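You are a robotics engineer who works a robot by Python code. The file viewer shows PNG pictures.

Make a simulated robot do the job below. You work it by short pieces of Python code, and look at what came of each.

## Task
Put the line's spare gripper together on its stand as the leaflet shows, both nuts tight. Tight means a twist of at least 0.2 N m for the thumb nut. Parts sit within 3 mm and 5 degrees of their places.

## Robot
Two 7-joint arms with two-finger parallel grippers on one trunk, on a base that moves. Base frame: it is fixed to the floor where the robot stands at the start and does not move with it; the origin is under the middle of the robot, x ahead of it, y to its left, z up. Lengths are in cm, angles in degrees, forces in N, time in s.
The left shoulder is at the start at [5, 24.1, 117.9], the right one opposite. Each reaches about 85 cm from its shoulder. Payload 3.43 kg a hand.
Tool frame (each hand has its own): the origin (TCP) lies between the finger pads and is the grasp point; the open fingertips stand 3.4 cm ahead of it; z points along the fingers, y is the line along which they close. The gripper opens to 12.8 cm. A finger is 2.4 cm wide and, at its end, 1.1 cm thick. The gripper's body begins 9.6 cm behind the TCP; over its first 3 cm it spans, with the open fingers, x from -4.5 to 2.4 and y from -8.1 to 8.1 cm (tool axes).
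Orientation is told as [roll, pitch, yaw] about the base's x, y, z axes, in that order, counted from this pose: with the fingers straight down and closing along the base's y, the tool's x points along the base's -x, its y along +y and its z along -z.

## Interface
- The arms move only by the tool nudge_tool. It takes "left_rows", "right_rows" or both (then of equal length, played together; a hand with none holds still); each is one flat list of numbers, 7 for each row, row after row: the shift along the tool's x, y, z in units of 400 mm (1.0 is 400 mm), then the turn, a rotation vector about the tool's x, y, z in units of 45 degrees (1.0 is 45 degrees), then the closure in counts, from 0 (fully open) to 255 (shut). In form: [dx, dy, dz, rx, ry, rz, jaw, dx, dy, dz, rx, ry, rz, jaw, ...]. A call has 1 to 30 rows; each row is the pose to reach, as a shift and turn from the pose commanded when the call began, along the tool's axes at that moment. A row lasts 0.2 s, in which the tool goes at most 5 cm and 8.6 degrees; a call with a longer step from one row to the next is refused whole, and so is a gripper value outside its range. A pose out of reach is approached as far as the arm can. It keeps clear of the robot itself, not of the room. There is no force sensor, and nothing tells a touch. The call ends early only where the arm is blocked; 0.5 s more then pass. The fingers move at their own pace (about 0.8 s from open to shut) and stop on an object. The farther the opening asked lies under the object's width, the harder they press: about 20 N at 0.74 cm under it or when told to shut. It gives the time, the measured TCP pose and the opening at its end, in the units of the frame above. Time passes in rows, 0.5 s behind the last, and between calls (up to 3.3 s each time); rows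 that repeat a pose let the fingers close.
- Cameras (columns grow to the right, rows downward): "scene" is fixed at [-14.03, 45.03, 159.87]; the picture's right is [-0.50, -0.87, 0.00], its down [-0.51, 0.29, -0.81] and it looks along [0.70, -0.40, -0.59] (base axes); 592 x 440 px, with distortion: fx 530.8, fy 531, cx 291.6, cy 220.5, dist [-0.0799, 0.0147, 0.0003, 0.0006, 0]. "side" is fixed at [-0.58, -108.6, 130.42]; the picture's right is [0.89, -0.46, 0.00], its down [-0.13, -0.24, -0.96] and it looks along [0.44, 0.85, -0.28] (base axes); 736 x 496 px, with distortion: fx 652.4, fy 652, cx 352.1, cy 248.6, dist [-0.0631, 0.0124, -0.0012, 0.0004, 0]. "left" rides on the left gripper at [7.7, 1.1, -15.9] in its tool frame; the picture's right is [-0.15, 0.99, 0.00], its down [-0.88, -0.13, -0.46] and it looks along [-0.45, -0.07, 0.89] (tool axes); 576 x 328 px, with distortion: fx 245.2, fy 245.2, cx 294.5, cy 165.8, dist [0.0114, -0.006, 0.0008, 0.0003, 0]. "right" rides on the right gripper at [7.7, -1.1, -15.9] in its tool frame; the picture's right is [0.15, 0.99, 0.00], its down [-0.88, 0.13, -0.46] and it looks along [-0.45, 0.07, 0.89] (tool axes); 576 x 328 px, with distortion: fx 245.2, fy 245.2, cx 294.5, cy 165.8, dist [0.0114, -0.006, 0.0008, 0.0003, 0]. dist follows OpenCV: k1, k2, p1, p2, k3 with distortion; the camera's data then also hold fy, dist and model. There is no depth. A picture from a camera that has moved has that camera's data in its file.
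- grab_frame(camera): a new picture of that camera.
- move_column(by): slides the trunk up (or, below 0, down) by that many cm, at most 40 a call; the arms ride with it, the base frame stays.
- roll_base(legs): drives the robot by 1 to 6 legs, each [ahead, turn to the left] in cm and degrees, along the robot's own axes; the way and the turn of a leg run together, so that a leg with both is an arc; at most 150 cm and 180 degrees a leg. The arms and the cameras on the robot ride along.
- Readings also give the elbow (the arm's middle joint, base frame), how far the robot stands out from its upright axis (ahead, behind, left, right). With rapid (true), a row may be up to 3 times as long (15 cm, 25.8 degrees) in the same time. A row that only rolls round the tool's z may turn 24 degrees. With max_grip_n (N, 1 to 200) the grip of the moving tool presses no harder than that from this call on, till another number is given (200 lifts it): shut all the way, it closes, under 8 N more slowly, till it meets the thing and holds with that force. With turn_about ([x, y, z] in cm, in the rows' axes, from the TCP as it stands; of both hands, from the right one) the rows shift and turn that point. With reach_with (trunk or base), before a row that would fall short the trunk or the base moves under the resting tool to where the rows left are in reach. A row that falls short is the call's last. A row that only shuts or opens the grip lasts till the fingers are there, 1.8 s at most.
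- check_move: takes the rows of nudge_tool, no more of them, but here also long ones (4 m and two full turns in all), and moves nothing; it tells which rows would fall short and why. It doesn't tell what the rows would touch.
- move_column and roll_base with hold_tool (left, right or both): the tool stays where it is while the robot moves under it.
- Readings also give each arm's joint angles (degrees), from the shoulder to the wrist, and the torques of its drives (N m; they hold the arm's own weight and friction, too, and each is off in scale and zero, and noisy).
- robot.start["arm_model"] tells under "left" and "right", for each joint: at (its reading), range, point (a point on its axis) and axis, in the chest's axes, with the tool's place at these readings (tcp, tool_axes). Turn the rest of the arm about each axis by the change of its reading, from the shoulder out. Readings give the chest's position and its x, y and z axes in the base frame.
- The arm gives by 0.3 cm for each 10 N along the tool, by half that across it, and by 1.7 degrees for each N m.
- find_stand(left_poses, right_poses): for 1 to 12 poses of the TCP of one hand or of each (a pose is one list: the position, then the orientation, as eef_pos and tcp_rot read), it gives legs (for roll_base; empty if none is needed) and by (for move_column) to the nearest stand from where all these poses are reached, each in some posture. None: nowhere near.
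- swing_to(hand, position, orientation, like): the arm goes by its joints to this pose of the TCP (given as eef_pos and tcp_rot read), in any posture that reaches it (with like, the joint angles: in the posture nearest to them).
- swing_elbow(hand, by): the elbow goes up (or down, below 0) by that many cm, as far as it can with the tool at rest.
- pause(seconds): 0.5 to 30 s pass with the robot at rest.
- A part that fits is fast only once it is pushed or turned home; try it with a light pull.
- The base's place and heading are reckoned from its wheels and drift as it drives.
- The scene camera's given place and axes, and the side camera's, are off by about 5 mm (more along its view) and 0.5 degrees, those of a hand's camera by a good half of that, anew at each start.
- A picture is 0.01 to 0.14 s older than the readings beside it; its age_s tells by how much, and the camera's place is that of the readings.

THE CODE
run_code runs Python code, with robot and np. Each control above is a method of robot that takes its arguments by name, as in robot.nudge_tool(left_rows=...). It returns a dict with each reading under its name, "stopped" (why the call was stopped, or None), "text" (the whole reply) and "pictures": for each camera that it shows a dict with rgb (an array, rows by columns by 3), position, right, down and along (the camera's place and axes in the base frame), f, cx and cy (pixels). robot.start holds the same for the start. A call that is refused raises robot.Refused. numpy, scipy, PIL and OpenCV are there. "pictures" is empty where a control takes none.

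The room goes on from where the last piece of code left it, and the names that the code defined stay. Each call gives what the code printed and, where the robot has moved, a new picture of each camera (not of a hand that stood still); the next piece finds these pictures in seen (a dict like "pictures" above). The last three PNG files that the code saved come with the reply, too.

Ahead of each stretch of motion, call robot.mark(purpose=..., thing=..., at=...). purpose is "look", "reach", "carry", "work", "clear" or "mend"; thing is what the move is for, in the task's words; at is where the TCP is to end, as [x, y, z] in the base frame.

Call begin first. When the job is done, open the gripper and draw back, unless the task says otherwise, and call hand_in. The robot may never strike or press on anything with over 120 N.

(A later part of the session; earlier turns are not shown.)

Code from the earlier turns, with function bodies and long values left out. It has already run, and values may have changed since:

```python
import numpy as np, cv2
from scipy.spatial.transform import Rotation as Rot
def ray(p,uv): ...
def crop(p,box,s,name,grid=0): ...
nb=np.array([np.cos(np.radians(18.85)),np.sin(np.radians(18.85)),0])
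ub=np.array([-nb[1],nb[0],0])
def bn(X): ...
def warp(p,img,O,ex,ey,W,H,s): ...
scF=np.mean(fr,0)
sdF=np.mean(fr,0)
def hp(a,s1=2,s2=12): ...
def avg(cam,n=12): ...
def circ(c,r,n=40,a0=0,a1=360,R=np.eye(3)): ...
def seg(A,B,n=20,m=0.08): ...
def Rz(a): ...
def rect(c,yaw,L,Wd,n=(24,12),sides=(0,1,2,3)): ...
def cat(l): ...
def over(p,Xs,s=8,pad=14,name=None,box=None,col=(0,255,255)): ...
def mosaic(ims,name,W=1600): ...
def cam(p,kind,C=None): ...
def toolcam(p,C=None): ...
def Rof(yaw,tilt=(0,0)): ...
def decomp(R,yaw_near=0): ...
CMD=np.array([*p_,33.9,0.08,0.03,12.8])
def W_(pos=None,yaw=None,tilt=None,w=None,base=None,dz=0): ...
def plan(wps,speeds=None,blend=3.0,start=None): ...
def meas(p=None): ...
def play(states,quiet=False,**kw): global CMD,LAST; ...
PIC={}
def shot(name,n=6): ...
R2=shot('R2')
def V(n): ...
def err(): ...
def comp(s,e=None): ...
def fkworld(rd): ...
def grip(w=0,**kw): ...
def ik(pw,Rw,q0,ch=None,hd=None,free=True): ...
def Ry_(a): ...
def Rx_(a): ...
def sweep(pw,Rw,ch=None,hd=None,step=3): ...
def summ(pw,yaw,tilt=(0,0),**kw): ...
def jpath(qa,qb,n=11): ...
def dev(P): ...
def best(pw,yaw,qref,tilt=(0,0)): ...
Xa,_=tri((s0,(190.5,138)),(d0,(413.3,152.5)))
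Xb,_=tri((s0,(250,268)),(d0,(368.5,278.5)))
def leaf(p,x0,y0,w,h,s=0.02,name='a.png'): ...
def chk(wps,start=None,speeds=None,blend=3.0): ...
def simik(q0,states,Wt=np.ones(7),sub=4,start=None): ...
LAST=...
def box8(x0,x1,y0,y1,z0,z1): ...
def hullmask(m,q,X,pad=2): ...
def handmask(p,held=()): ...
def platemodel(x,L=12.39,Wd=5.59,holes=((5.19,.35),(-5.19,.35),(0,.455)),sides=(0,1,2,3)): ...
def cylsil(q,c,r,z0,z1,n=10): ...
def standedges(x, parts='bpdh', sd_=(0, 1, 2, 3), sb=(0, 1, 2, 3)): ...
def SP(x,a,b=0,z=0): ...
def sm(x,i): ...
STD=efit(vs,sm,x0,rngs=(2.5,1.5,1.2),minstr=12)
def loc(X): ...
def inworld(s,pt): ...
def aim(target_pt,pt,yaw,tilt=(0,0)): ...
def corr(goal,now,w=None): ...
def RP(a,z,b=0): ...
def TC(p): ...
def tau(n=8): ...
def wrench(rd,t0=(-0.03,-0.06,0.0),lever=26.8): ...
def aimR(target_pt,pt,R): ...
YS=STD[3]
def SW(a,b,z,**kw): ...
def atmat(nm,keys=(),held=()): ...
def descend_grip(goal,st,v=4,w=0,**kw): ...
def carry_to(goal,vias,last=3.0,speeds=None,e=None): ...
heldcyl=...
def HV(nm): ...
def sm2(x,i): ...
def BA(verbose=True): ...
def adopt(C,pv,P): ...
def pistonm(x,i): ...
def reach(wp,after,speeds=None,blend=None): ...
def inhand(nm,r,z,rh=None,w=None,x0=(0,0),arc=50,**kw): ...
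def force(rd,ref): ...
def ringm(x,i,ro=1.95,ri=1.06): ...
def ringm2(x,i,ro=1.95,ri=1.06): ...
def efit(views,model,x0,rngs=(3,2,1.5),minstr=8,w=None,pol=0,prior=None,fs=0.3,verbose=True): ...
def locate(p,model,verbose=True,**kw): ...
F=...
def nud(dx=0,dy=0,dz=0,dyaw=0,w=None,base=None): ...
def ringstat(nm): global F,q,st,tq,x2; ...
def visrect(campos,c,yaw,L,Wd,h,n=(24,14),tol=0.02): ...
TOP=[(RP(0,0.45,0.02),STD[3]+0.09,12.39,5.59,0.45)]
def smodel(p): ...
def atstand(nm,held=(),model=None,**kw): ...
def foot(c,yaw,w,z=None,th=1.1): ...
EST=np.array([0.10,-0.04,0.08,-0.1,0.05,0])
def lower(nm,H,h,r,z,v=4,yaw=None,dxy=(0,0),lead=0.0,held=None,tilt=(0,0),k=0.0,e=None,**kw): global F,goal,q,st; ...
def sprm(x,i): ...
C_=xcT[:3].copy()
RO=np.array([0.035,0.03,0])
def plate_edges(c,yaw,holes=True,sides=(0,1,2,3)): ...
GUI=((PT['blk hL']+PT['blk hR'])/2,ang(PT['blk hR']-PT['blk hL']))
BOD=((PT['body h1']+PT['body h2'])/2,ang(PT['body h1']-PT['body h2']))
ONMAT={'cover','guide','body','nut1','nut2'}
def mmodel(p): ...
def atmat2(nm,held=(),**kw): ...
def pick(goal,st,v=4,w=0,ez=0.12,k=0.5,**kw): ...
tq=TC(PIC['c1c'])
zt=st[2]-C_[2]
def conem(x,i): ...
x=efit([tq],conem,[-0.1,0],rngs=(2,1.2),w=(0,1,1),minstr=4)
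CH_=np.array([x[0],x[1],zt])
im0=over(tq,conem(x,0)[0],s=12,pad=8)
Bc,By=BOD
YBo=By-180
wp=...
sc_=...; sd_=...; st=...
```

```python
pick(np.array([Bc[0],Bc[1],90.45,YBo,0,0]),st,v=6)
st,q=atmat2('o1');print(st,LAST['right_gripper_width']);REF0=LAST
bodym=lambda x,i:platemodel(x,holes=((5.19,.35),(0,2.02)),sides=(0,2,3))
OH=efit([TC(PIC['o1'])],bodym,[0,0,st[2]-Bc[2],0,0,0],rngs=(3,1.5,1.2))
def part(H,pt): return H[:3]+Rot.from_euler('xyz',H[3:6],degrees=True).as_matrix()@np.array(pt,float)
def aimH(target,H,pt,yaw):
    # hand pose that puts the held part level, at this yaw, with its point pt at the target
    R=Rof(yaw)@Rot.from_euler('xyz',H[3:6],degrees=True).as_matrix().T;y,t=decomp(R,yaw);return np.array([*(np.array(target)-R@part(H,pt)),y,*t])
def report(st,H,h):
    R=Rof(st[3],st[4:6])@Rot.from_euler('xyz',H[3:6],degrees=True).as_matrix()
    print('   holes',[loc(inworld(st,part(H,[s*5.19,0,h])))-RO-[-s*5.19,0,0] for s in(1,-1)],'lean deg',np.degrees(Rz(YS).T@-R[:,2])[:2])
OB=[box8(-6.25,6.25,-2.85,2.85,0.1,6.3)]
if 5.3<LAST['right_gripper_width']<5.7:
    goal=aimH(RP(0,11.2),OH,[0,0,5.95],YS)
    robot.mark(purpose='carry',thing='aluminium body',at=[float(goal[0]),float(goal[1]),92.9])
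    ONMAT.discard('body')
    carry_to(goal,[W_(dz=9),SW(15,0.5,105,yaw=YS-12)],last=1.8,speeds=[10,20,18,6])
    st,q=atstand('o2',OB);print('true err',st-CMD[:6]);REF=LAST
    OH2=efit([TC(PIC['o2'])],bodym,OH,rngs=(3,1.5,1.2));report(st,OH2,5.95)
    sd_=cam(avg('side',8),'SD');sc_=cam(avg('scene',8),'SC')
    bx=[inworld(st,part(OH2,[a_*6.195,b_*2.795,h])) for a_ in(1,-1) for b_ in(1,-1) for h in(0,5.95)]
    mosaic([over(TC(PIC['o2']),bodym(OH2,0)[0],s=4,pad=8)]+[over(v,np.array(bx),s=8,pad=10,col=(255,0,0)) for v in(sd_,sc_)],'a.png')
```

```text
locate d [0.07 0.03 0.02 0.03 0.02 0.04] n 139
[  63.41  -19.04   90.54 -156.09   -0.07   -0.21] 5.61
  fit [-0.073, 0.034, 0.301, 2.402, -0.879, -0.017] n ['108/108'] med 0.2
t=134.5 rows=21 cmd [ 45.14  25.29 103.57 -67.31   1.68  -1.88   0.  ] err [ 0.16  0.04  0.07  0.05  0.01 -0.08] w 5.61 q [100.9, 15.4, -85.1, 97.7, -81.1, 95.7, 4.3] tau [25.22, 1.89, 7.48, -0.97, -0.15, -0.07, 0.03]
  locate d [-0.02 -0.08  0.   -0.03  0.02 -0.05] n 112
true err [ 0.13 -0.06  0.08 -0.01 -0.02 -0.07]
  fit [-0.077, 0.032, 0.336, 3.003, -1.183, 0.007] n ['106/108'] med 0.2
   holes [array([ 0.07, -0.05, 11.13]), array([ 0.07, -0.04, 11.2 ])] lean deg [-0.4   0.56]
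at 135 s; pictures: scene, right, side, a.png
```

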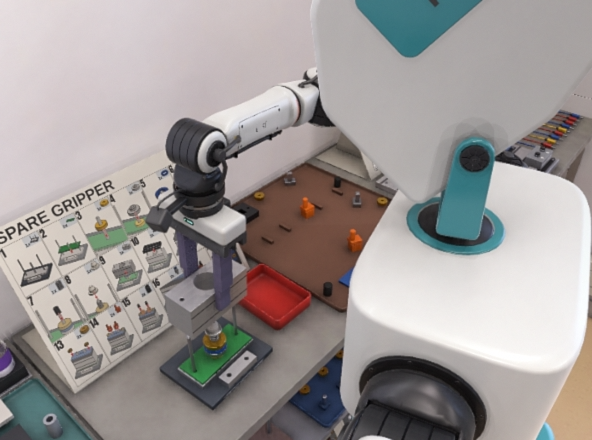

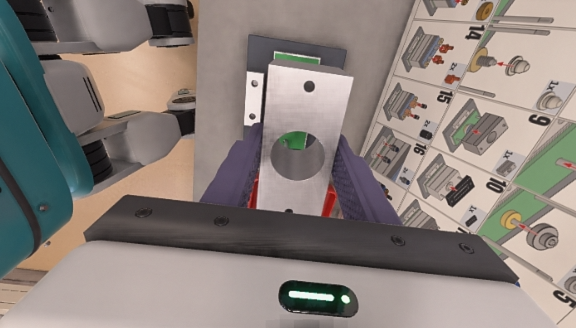

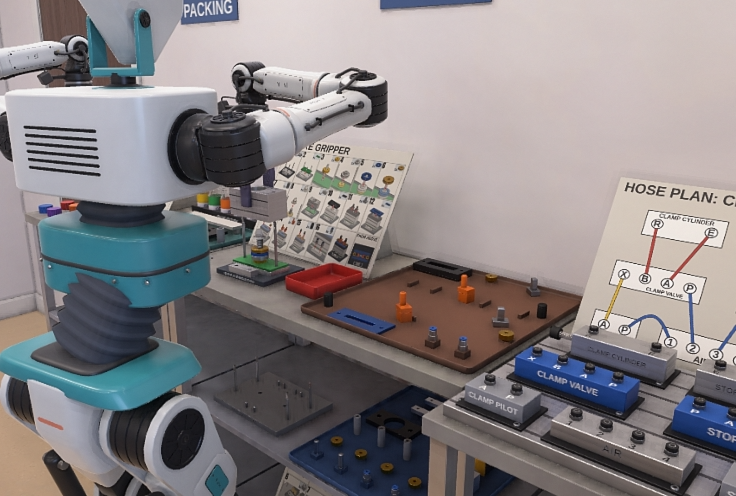

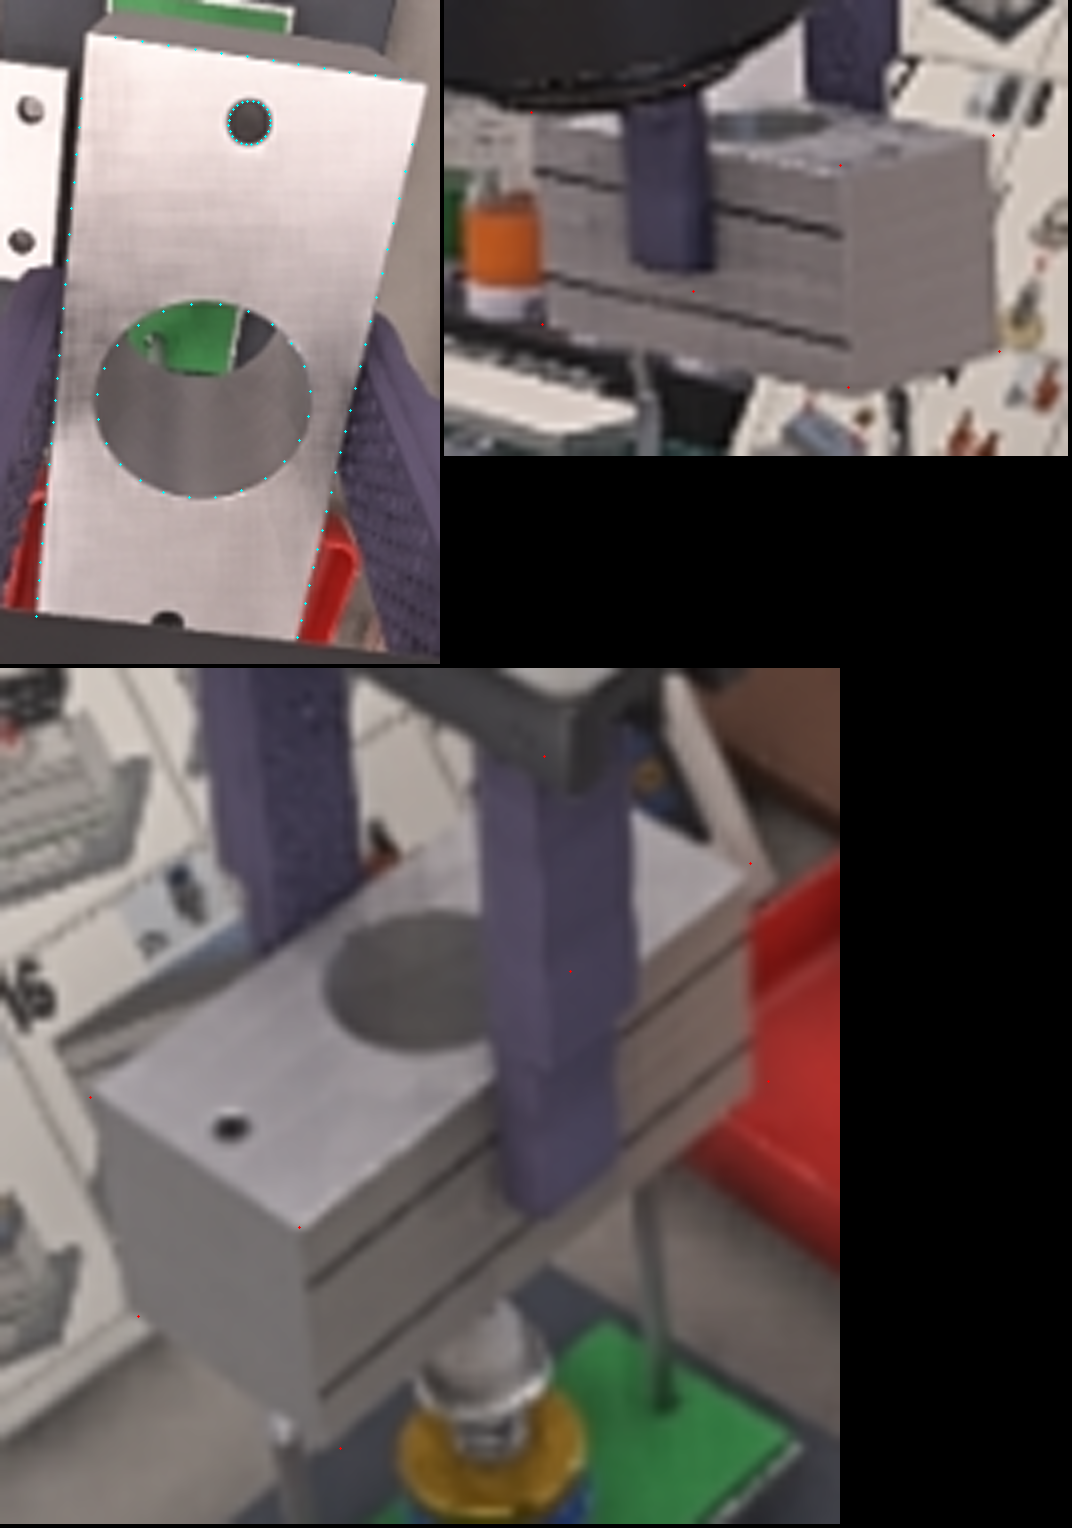

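```python
def bodym(x,i,h=None):
    R=Rot.from_euler('xyz',x[3:6],degrees=True).as_matrix();g=x[6];h=x[7]
    X,Tn=cat([rect([0,0,0],0,12.39+2*g,5.59+2*g,sides=(0,2,3)),circ([5.19,0,0],.35,20),circ([0,0,0],2.03-g,36),seg([6.195,-2.8,h],[6.195,2.8,h],16),circ([0,0,h],2.03,16,140,220)])
    return X@R.T+x[:3],Tn@R.T
for n in('o1','o2'):
    OH=efit([TC(PIC[n])],bodym,[-0.05,0,0.33,0,0,0,0.02,5.95],rngs=(2,1.2,1.2),prior=lambda x:[x[3]/0.3*.5,(x[7]-5.95)/0.05*.5,(x[2]-0.33)/0.05*.5,x[1]/.01*.5])
report(st,OH,5.95)
bx=[inworld(st,part(OH,[a_*6.195,b_*2.795,h])) for a_ in(1,-1) for b_ in(1,-1) for h in(0,5.95)]
mosaic([over(TC(PIC['o2']),bodym(OH,0)[0],s=4,pad=8)]+[over(v,np.array(bx),s=7,pad=6,col=(255,0,0)) for v in(sd_,sc_)],'a.png',1900)
```

```text
fit [-0.048, 0.009, 0.279, 0.096, 0.117, -0.055, -0.019, 5.959] n ['138/148'] med 0.11
  fit [-0.044, 0.003, 0.309, 0.03, -0.175, -0.033, -0.024, 5.968] n ['146/148'] med 0.11
   holes [array([-0.07,  0.22, 11.25]), array([-0.07,  0.25, 11.14])] lean deg [ 0.61 -2.41]
at 135 s; pictures: a.png
```

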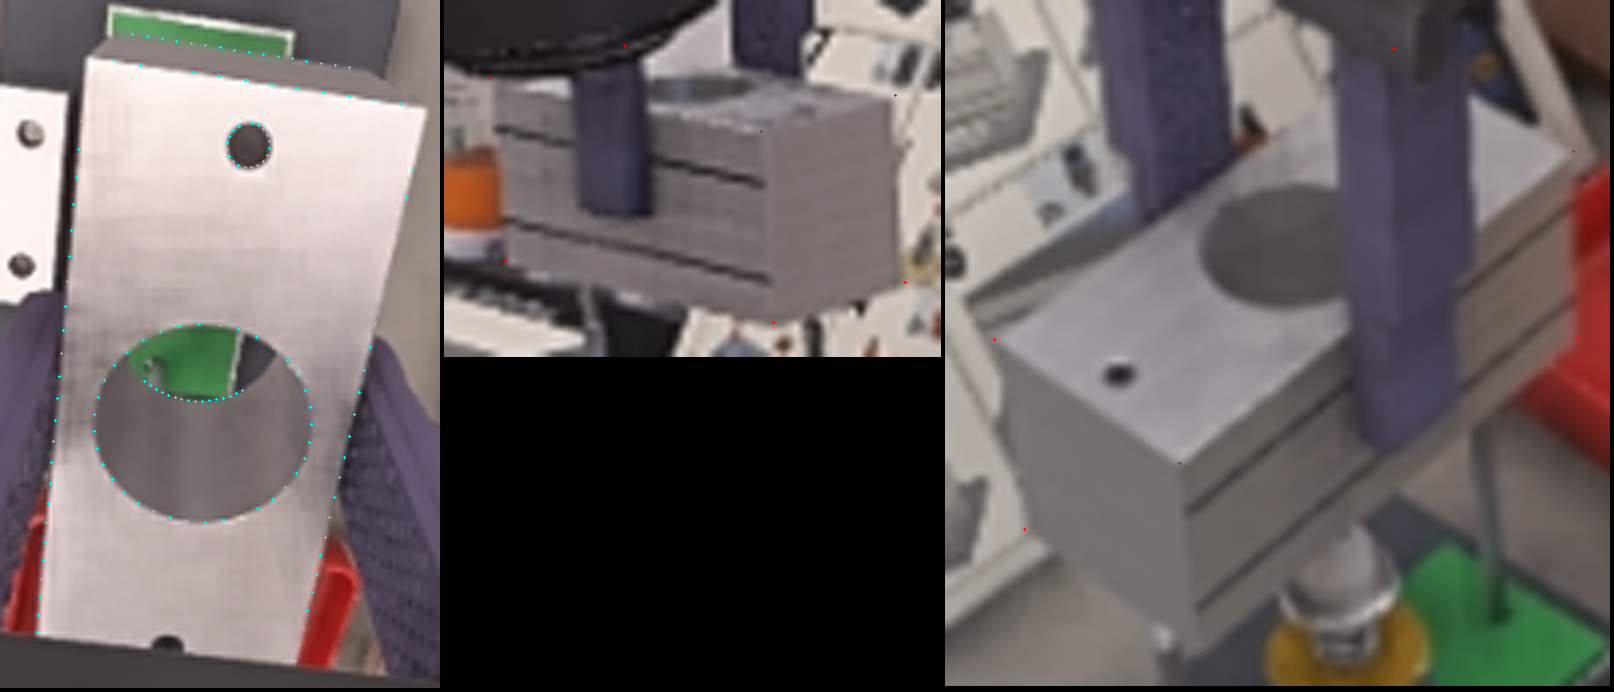

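```python
def lowerH(nm,H,h,z,held,v=3,dxy=(0,0),lead=0.0,k=0.0,e=None,dyaw=0,yaw=None,**kw):
    global st,q,goal,F
    goal=aimH(RP(dxy[0],z,dxy[1]),H,[0,0,h],(YS if yaw is None else yaw)+dyaw)
    s=CMD.copy();s[:6]=goal-((1-k)*(EST if e is None else e)+k*(st-CMD[:6]))
    S=plan([s],[v])
    if lead:
        s0=s.copy();s0[2]=CMD[2]-lead;S=np.vstack([s0,plan([s],[v],start=s0)])
    play(S,quiet=True,**kw)
    st,q=atstand(nm,held,verbose=False);F=force(LAST,REF)
    print(nm,'t',LAST['time'],'true err',st-CMD[:6],'F',F,'Mz',LAST['right_joint torques'][6]);report(st,H,h)
EST=np.array([0.11,-0.04,0.08,0,0.0,0])
lowerH('o3',OH,5.96,10.72,OB,v=1.5);REF=LAST
```

```text
o3 t 135.5 true err [ 0.11 -0.08 -0.   -0.3  -0.01 -0.11] F [0.33 0.07 0.83] Mz 0.08
   holes [array([ 0.04,  0.02, 10.63]), array([ 0.04, -0.03, 10.64])] lean deg [-0.05 -0.1 ]
at 136 s; pictures: scene, right, side
```

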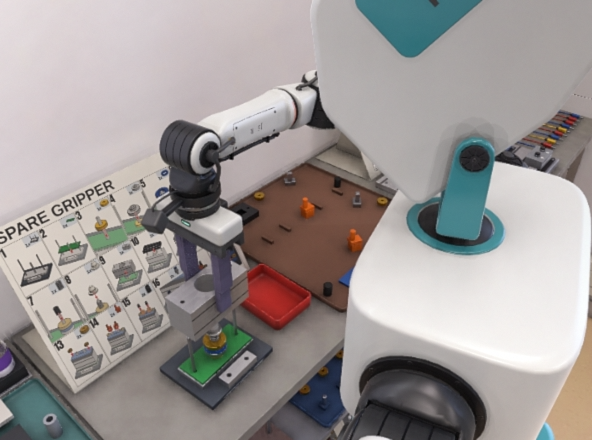

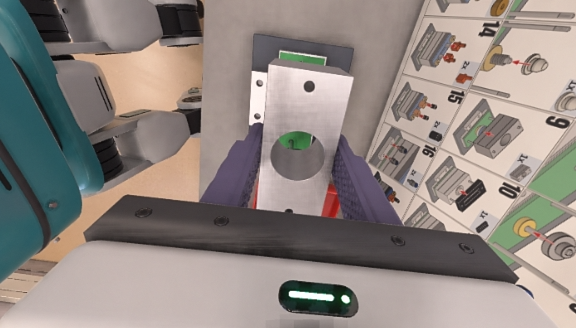

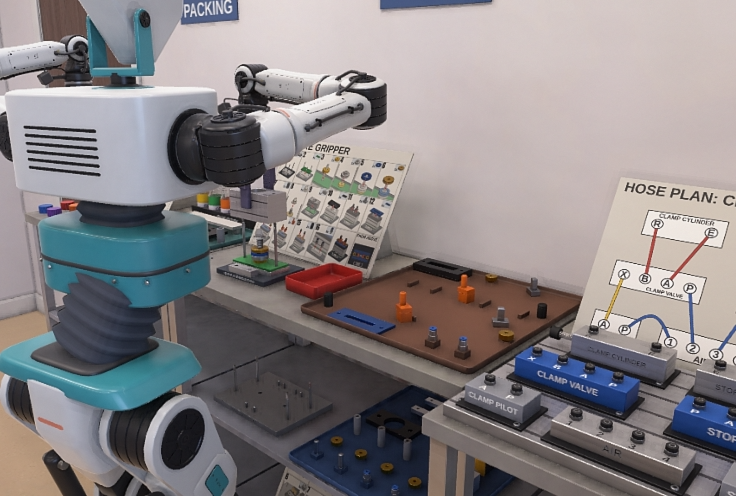

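```python
def OKF(fz=4,fl=5): return F[2]<fz and np.linalg.norm(F[:2])<fl
lowerH('o4',OH,5.96,9.6,OB,v=2,dxy=(-0.02,0),dyaw=0.15)
if OKF(): lowerH('o5',OH,5.96,4.0,OB,v=5,dxy=(-0.02,0),dyaw=0.15)
x=efit([TC(shot('o6'))],bodym,OH,rngs=(2,1.2,1.2),prior=lambda x:[x[3]/0.3*.5,(x[7]-5.95)/0.05*.5,x[1]/.01*.5])
```

```text
o4 t 136.7 true err [ 0.11  0.01  0.15  0.11  0.05 -0.18] F [-0.36  0.21 -0.14] Mz 0.02
   holes [array([-0.06,  0.02,  9.66]), array([-0.06,  0.07,  9.67])] lean deg [-0.03 -0.19]
o5 t 138.6 true err [ 0.07 -0.01 -0.05 -0.1  -0.05 -0.12] F [-0.43  0.41 -0.67] Mz -0.03
   holes [array([-0.05, -0.02,  3.87]), array([-0.05, -0.01,  3.88])] lean deg [-0.09 -0.09]
  fit [-0.038, 0.003, 0.271, 0.026, 0.03, -0.017, -0.022, 5.944] n ['134/148'] med 0.18
at 139 s; pictures: scene, right, side
```

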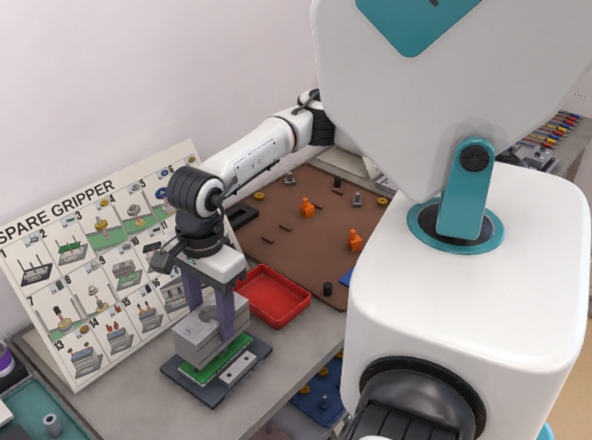

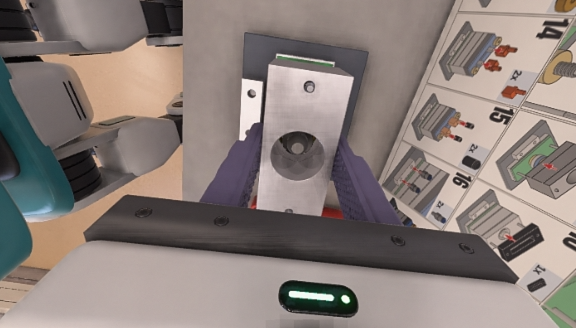

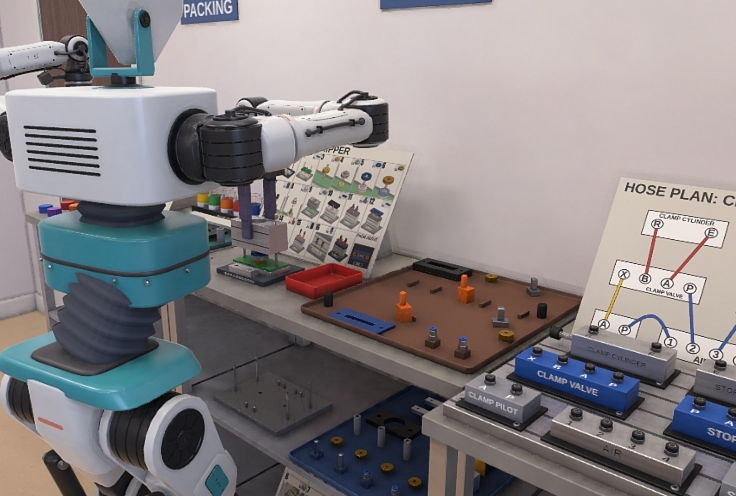

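```python
for nm,z in(('o7',3.25),('o8',2.5),('o9',1.7),('o10',0.3)):
    lowerH(nm,OH,5.96,z,OB,v=2.5,dxy=(0,0),dyaw=0.15)
    if not OKF(5): break
sd_=cam(avg('side',8),'SD');sc_=cam(avg('scene',8),'SC')
mosaic([crop(sd_,(215,205,305,290),8,None),crop(sc_,(160,290,280,400),6,None)],'a.png')
```

```text
o7 t 139.7 true err [ 0.08 -0.04  0.03 -0.05 -0.08 -0.07] F [-0.21  0.4  -0.23] Mz -0.04
   holes [array([ 0.  , -0.03,  3.19]), array([ 0.  , -0.02,  3.21])] lean deg [-0.1  -0.04]
o8 t 140.7 true err [ 0.1  -0.04 -0.03  0.01  0.02 -0.13] F [-2.42  0.62 -0.55] Mz 0.06
   holes [array([ 0.  , -0.01,  2.39]), array([0.  , 0.02, 2.39])] lean deg [-0.03 -0.13]
o9 t 141.8 true err [ 0.07 -0.05  0.01 -0.03 -0.1  -0.03] F [-0.33  0.46 -0.32] Mz -0.04
   holes [array([ 0.01, -0.05,  1.62]), array([ 0.  , -0.03,  1.64])] lean deg [-0.11  0.01]
o10 t 143.0 true err [ 0.13 -0.03  0.35 -0.07  0.01 -0.08] F [ 1.4  -0.29  5.81] Mz 0.0
   holes [array([-0.  ,  0.02,  0.57]), array([-0.  ,  0.04,  0.57])] lean deg [-0.02 -0.07]
at 143 s; pictures: scene, right, side, a.png
```

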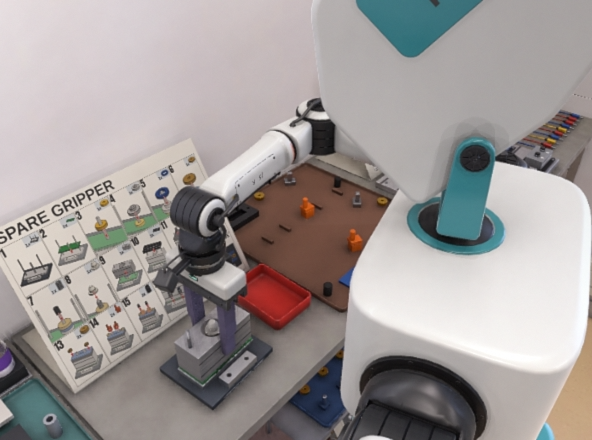

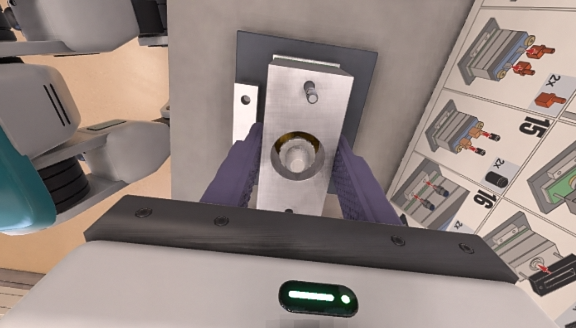

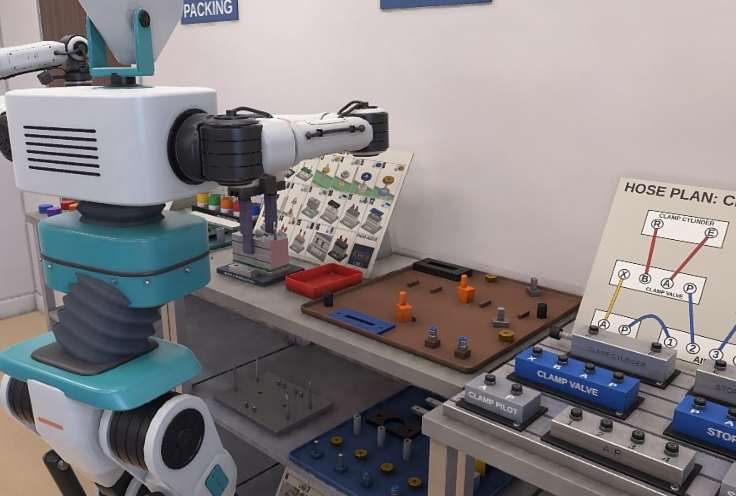

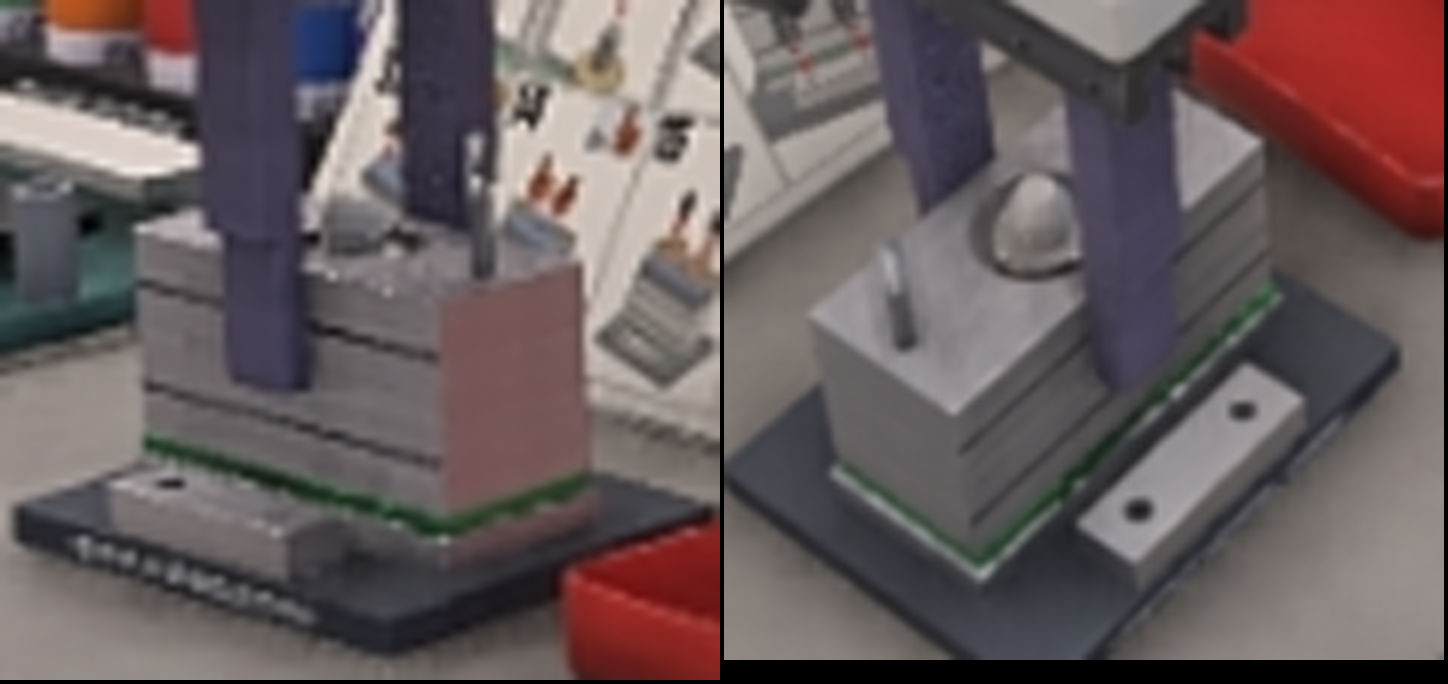

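```python
robot.mark(purpose='clear',thing='aluminium body',at=[float(v) for v in SP(STD,0,0,13)])
play([W_(w=7.2,dz=0.1),W_(w=7.2,dz=0.2),W_(w=7.2,dz=0.3)],quiet=True)
TOP[:]=[]
st,q=atstand('o11');q['mask']=handmask(PIC['o11'])
xb9=efit([q],lambda x,i:cat([rect(x[:3],x[3],12.35,5.55),circ(x[:3],2.05,36)]),[*RP(0,6.5),YS],rngs=(2.5,1.2));print('body top',loc(xb9[:3]),xb9[3]-YS)
TOP[:]=[(xb9[:3].copy(),xb9[3],12.37,5.57,0.0)]
print('guide',bn(GUI[0]),GUI[1],'leaflet',bn(Xa),bn(Xb))
def line_n(n,z,u0=-50,u1=-12): return seg(nb*n+ub*u0+[0,0,z],nb*n+ub*u1+[0,0,z],40)[0]
qc=atmat2('c0',verbose=False)[1];r2=V('R2');r5=V('R5')
ims=[]
for v in (r2,qc,r5):
    c=over(v,[line_n(85.0,83.95),line_n(82.6,84.27),line_n(83.2,85.1)],s=5,box={id(r2):(360,0,510,200),id(qc):(426,30,576,230),id(r5):(430,50,560,220)}[id(v)]);ims.append(c)
mosaic(ims,'a.png',2200)
tq=toolcam(R2)
for uv in [(127.5,194.5),(477,234.5),(85,239),(518,280)]:
    d=ray(tq,uv);o=tq['position'];print(o+d*(2.4-o[0])/d[0])
```

```text
locate d [-0.04  0.    0.04 -0.04  0.01 -0.  ] n 84
  fit [45.347, 25.222, 92.753, -67.354] n ['89/108'] med 0.12
body top [0.04 0.07 6.56] 0.056221318518609564
guide [ 78.41 -20.97  85.86] -71.27125884309032 leaflet [ 78.59 -11.94 110.09] [ 63.79 -12.07  84.29]
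[ 2.4  -6.15 -9.65]
[ 2.4   6.15 -9.66]
[  2.4   -6.03 -11.67]
[  2.4    6.1  -11.56]
at 144 s; pictures: scene, right, side
```

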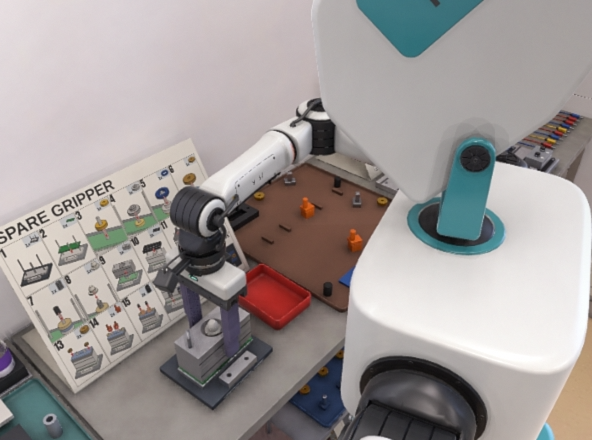

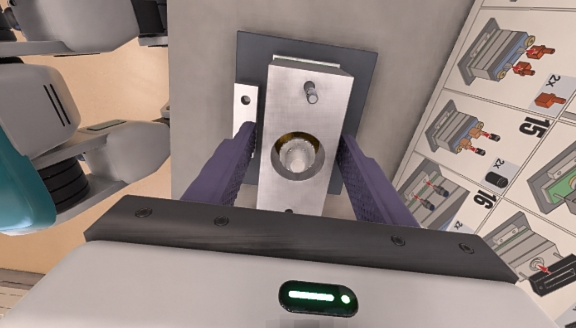

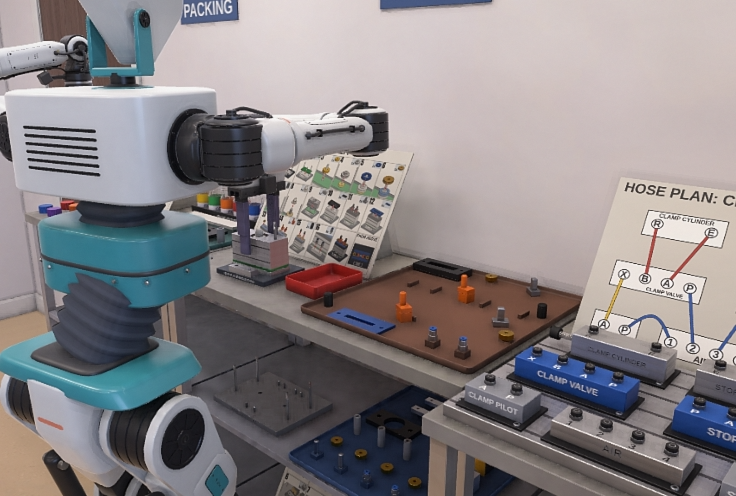

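```python
ims=[over(v,[line_n(85.0,83.95),line_n(82.6,84.27),line_n(83.2,85.1)],s=4,box=bx_) for v,bx_ in((r2,(360,0,510,200)),(qc,(426,30,576,230)))]
mosaic(ims,'b.png')
O=ub*(-14)+np.array([0,0,126.]);s0,d0=V('SC'),V('SD')
for d in np.arange(84,86.6,0.25):
    A=warp(s0,scF,O+nb*d,-ub,np.array([0,0,-1.]),150,130,0.25);B=warp(d0,sdF,O+nb*d,-ub,np.array([0,0,-1.]),150,130,0.25)
    print(d,[np.corrcoef(hp(f(A))[15:-15,15:-15].ravel(),hp(f(B))[15:-15,15:-15].ravel())[0,1].round(3) for f in (lambda I:I[...,0]-I[...,2],lambda I:I[...,0]+I[...,2]-2*I[...,1])])
```

```text
84.0 [np.float64(0.375), np.float64(0.323)]
84.25 [np.float64(0.465), np.float64(0.4)]
84.5 [np.float64(0.543), np.float64(0.465)]
84.75 [np.float64(0.594), np.float64(0.503)]
85.0 [np.float64(0.608), np.float64(0.506)]
85.25 [np.float64(0.578), np.float64(0.471)]
85.5 [np.float64(0.51), np.float64(0.406)]
85.75 [np.float64(0.414), np.float64(0.325)]
86.0 [np.float64(0.311), np.float64(0.244)]
86.25 [np.float64(0.221), np.float64(0.175)]
86.5 [np.float64(0.155), np.float64(0.12)]
at 144 s; pictures: b.png
```

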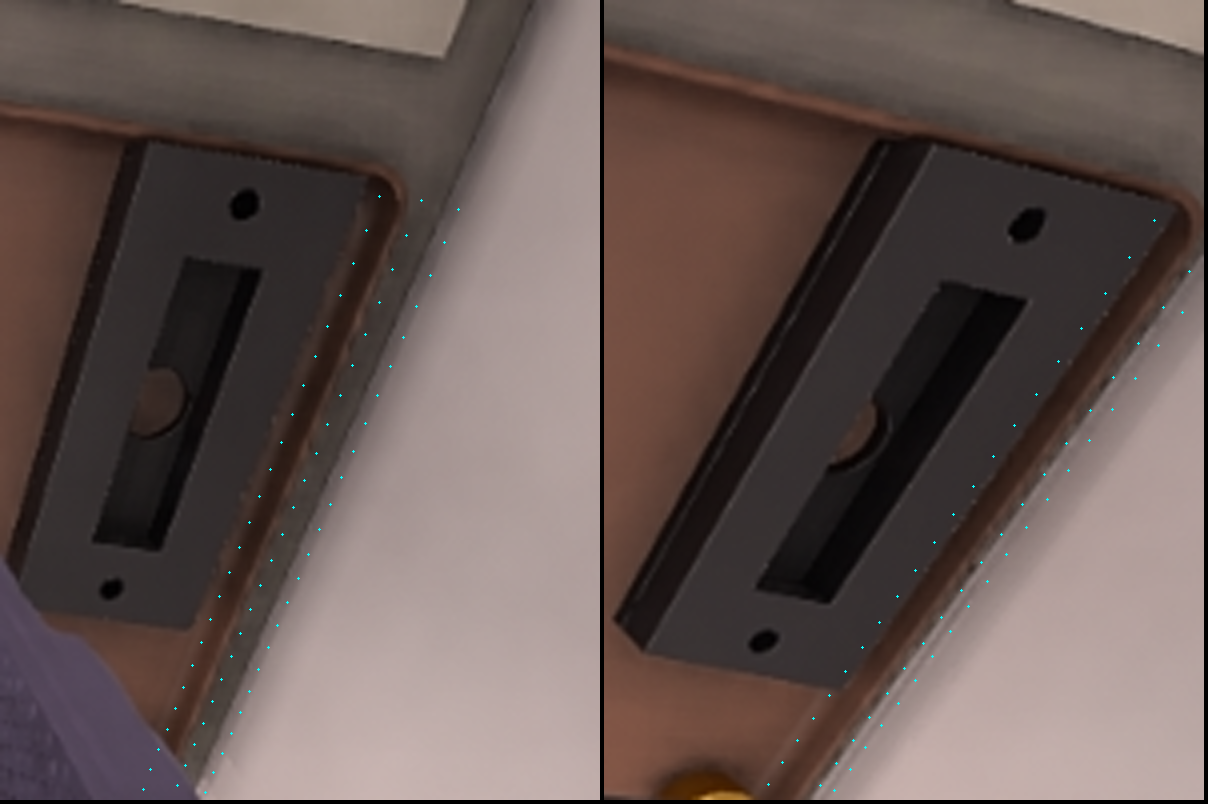

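```python
def BN(n,u,z): return list(nb*n+ub*u+np.array([0,0,z]))
YG=GUI[1]-180;gp=GUI[0]-nb*0.9
robot.mark(purpose='reach',thing='black guide',at=[float(gp[0]),float(gp[1]),88.45])
wp=[SW(0.05,0,101,yaw=YS,tilt=(0,0)),SW(14,2,101.5,yaw=-130,w=8.2),W_(BN(68,-21.5,98),-240,(0,0),8.2),W_([gp[0],gp[1],94],YG,(0,0),8.2),W_([gp[0],gp[1],90.6],YG,(0,0),8.2)]
if reach(wp,[W_([gp[0],gp[1],88.3],YG),W_([gp[0],gp[1],92],YG),W_(BN(68,-21.5,98),-240),SW(15,2,102.5,yaw=-110),SW(0,0,102.5,yaw=YS)],speeds=[12,22,22,14,7],blend=[2,6,4,1.5]):
    st,q=atmat2('k0');print(st,bn(st[:3]),wrench(LAST))
    mosaic([over(q,[rect(GUI[0],GUI[1],12.39,5.59)[0]]+plate_edges(*GUI,sides=())[0][:1].__class__.__call__([plate_edges(*GUI,sides=())[0][0]]) if 0 else [rect(GUI[0],GUI[1],12.39,5.59)[0]]+foot([*gp[:2],85.05],YG,8.2),s=5,pad=25)],'a.png')
```

```text
t=151.9 rows=32 cmd [  80.13    5.2    90.6  -251.27    0.      0.      8.2 ] err [ 0.02 -0.26  0.17  0.17 -0.37 -0.28] w 8.19 q [89.3, 41.1, -96.1, 56.4, -87.1, 84.3, 120.4] tau [23.36, 0.56, 4.14, -0.05, -0.14, -0.1, 0.08]
  locate d [-0.02  0.08  0.01  0.04  0.01 -0.1 ] n 40
[  80.13    5.04   90.78 -251.2    -0.33   -0.27] [ 77.46 -21.12  90.78] (array([-0.09,  0.09,  0.08]), array([-0.33, -0.33]))
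at 152 s; pictures: scene, right, side, a.png
```

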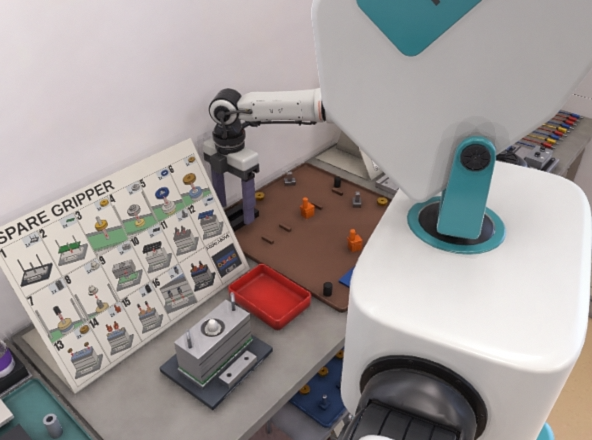

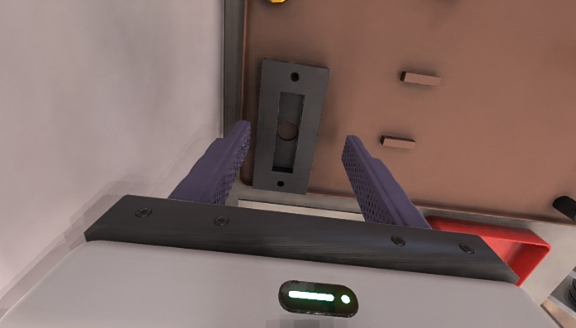

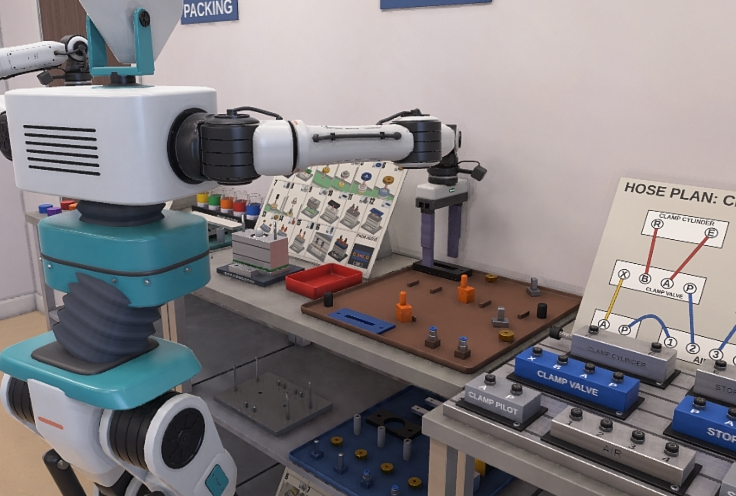

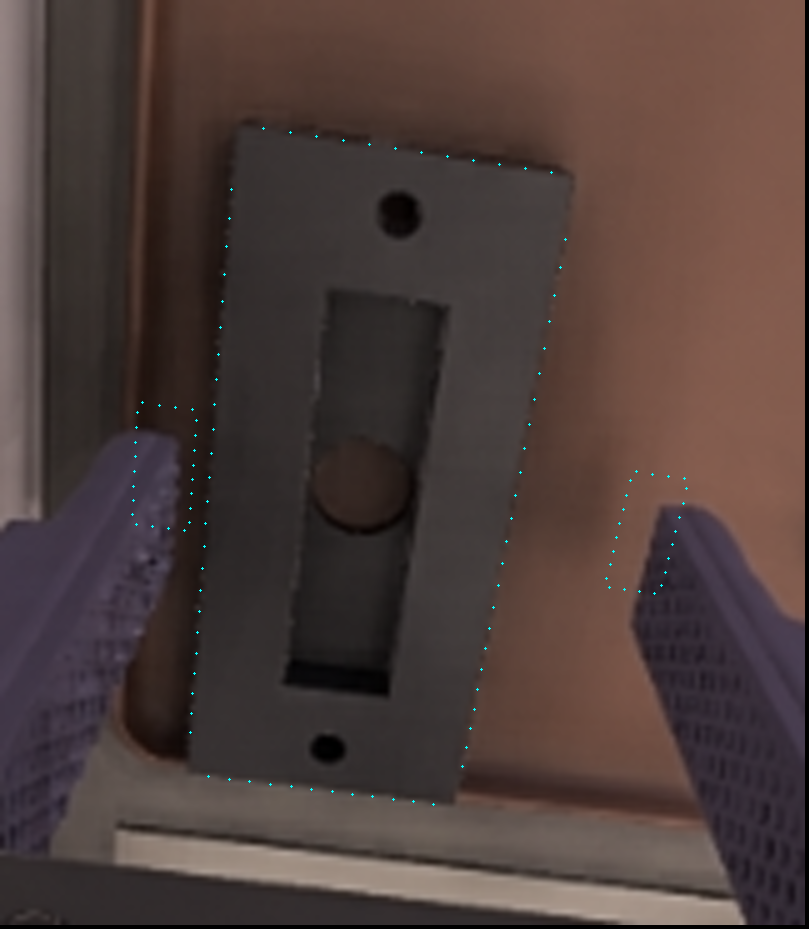

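```python
REF=LAST
pick(np.array([gp[0]-0.05,gp[1],88.4,YG,0,0]),st,v=4,k=0.4)
ONMAT.discard('guide');p=shot('k1');st=meas(p);print(st,LAST['right_gripper_width'],force(LAST,REF))
def guidem(x,i):
    R=Rot.from_euler('xyz',x[3:6],degrees=True).as_matrix()
    X,Tn=cat([rect([0,0,0],0,12.39+2*x[6],5.59+2*x[6],sides=(0,1,2)),circ([5.19,0,0],.35,20),circ([-5.19,0,0],.35,20),rect([0,0,0],0,x[7],x[8],(16,6),sides=(1,))])
    return X@R.T+x[:3],Tn@R.T
gprior=lambda x:[x[3]/0.3*.5,x[4]/1*.5,x[1]/.02*.5,(x[8]-2.0)*10]
KH=efit([TC(p)],guidem,[0,0,st[2]-85.86,0,0,0,0,7.4,2.0],rngs=(3,1.5,1.2),minstr=3,prior=gprior)
over(TC(p),guidem(KH,0)[0],s=5,pad=10,name='a.png');
```

```text
[  80.18    5.32   88.56 -251.69    0.1    -0.53] 5.53 [0.36 3.4  1.95]
  fit [0.029, 0.007, 2.714, -0.034, 0.369, -0.022, -0.009, 7.678, 2.0] n ['104/106'] med 0.19
at 154 s; pictures: scene, right, side, a.png
```

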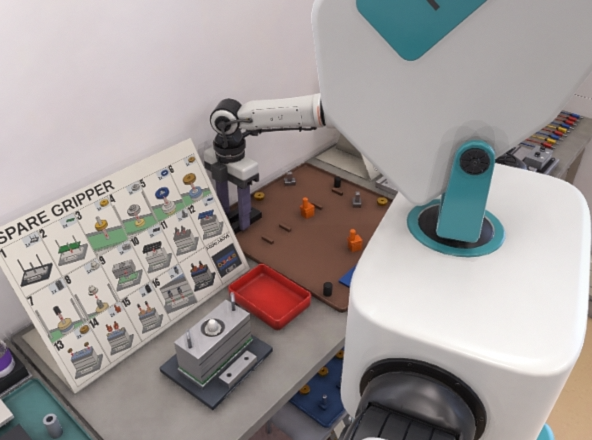

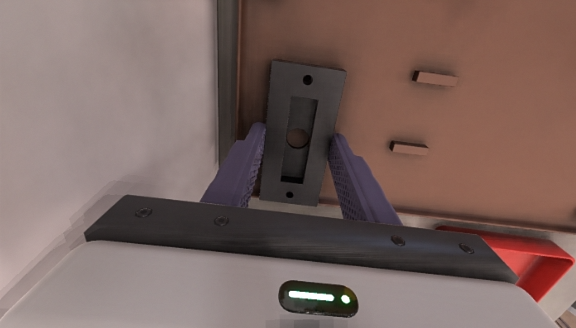

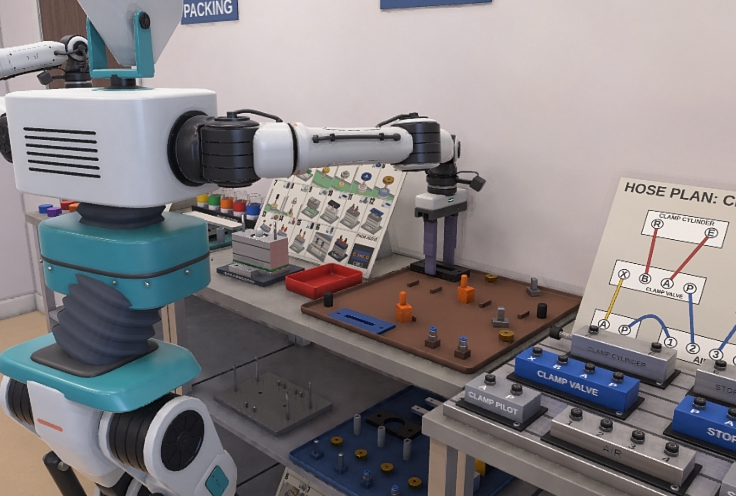

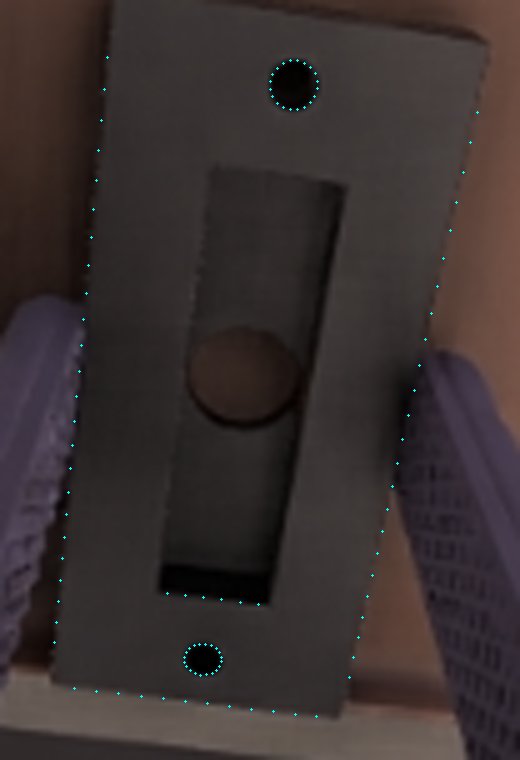

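```python
tq=TC(PIC['k1'])
def slotm(x,i):
    l=[rect([x[0],0,0],0,x[1],x[2],(16,8)),seg([x[0]-x[1]/2,-.9,x[3]],[x[0]-x[1]/2,.9,x[3]],8),circ([x[0],0,x[3]],x[4],12,-60,60)]
    X,Tn=cat(l);R=Rot.from_euler('xyz',KH[3:6],degrees=True).as_matrix();return X@R.T+KH[:3],Tn@R.T
SL=efit([tq],slotm,[0,7.6,2.0,1.1,1.0],rngs=(2,1.2),minstr=2.5);im0=over(tq,slotm(SL,0)[0],s=7,pad=6)
KH[3]=0;KB=[box8(-6.25,6.25,-2.85,2.85,2.6,4.35)]
goal=aimH(RP(0,11.1),KH,[0,0,1.6],YS)
robot.mark(purpose='carry',thing='black guide',at=[float(goal[0]),float(goal[1]),97.1])
carry_to(goal,[W_(dz=4),W_(BN(67,-22,99),-238),SW(16,1,103.3,yaw=-105)],last=1.6,speeds=[10,18,22,18,6])
st,q=atstand('k2',KB);print('true err',st-CMD[:6]);REF=LAST
KH2=efit([TC(PIC['k2'])],guidem,KH,rngs=(2,1.2),minstr=3,prior=gprior);report(st,KH2,1.6)
mosaic([im0,over(TC(PIC['k2']),guidem(KH2,0)[0],s=4,pad=18)],'a.png')
```

```text
fit [0.021, 7.727, 2.112, 1.112, 0.997] n ['68/68'] med 0.12
t=160.5 rows=29 cmd [ 45.2   25.24 101.53 -67.43  -0.34  -0.14   0.  ] err [-0.12  0.01  0.15 -0.26  0.15 -0.04] w 5.53 q [99.3, 14.7, -86.8, 96.2, -80.7, 94.9, 3.7] tau [20.12, 0.93, 5.3, -0.44, -0.12, -0.12, 0.09]
  locate d [ 0.05  0.04  0.03 -0.06 -0.06 -0.01] n 105
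true err [-0.06  0.03  0.19 -0.27  0.09 -0.1 ]
  fit [0.017, -0.018, 2.658, -0.044, 1.199, -0.298, 0.005, 7.645, 2.0] n ['103/106'] med 0.2
   holes [array([-0.14, -0.14, 11.34]), array([-0.15, -0.14, 11.18])] lean deg [ 0.87 -0.17]
at 161 s; pictures: scene, right, side, a.png
```

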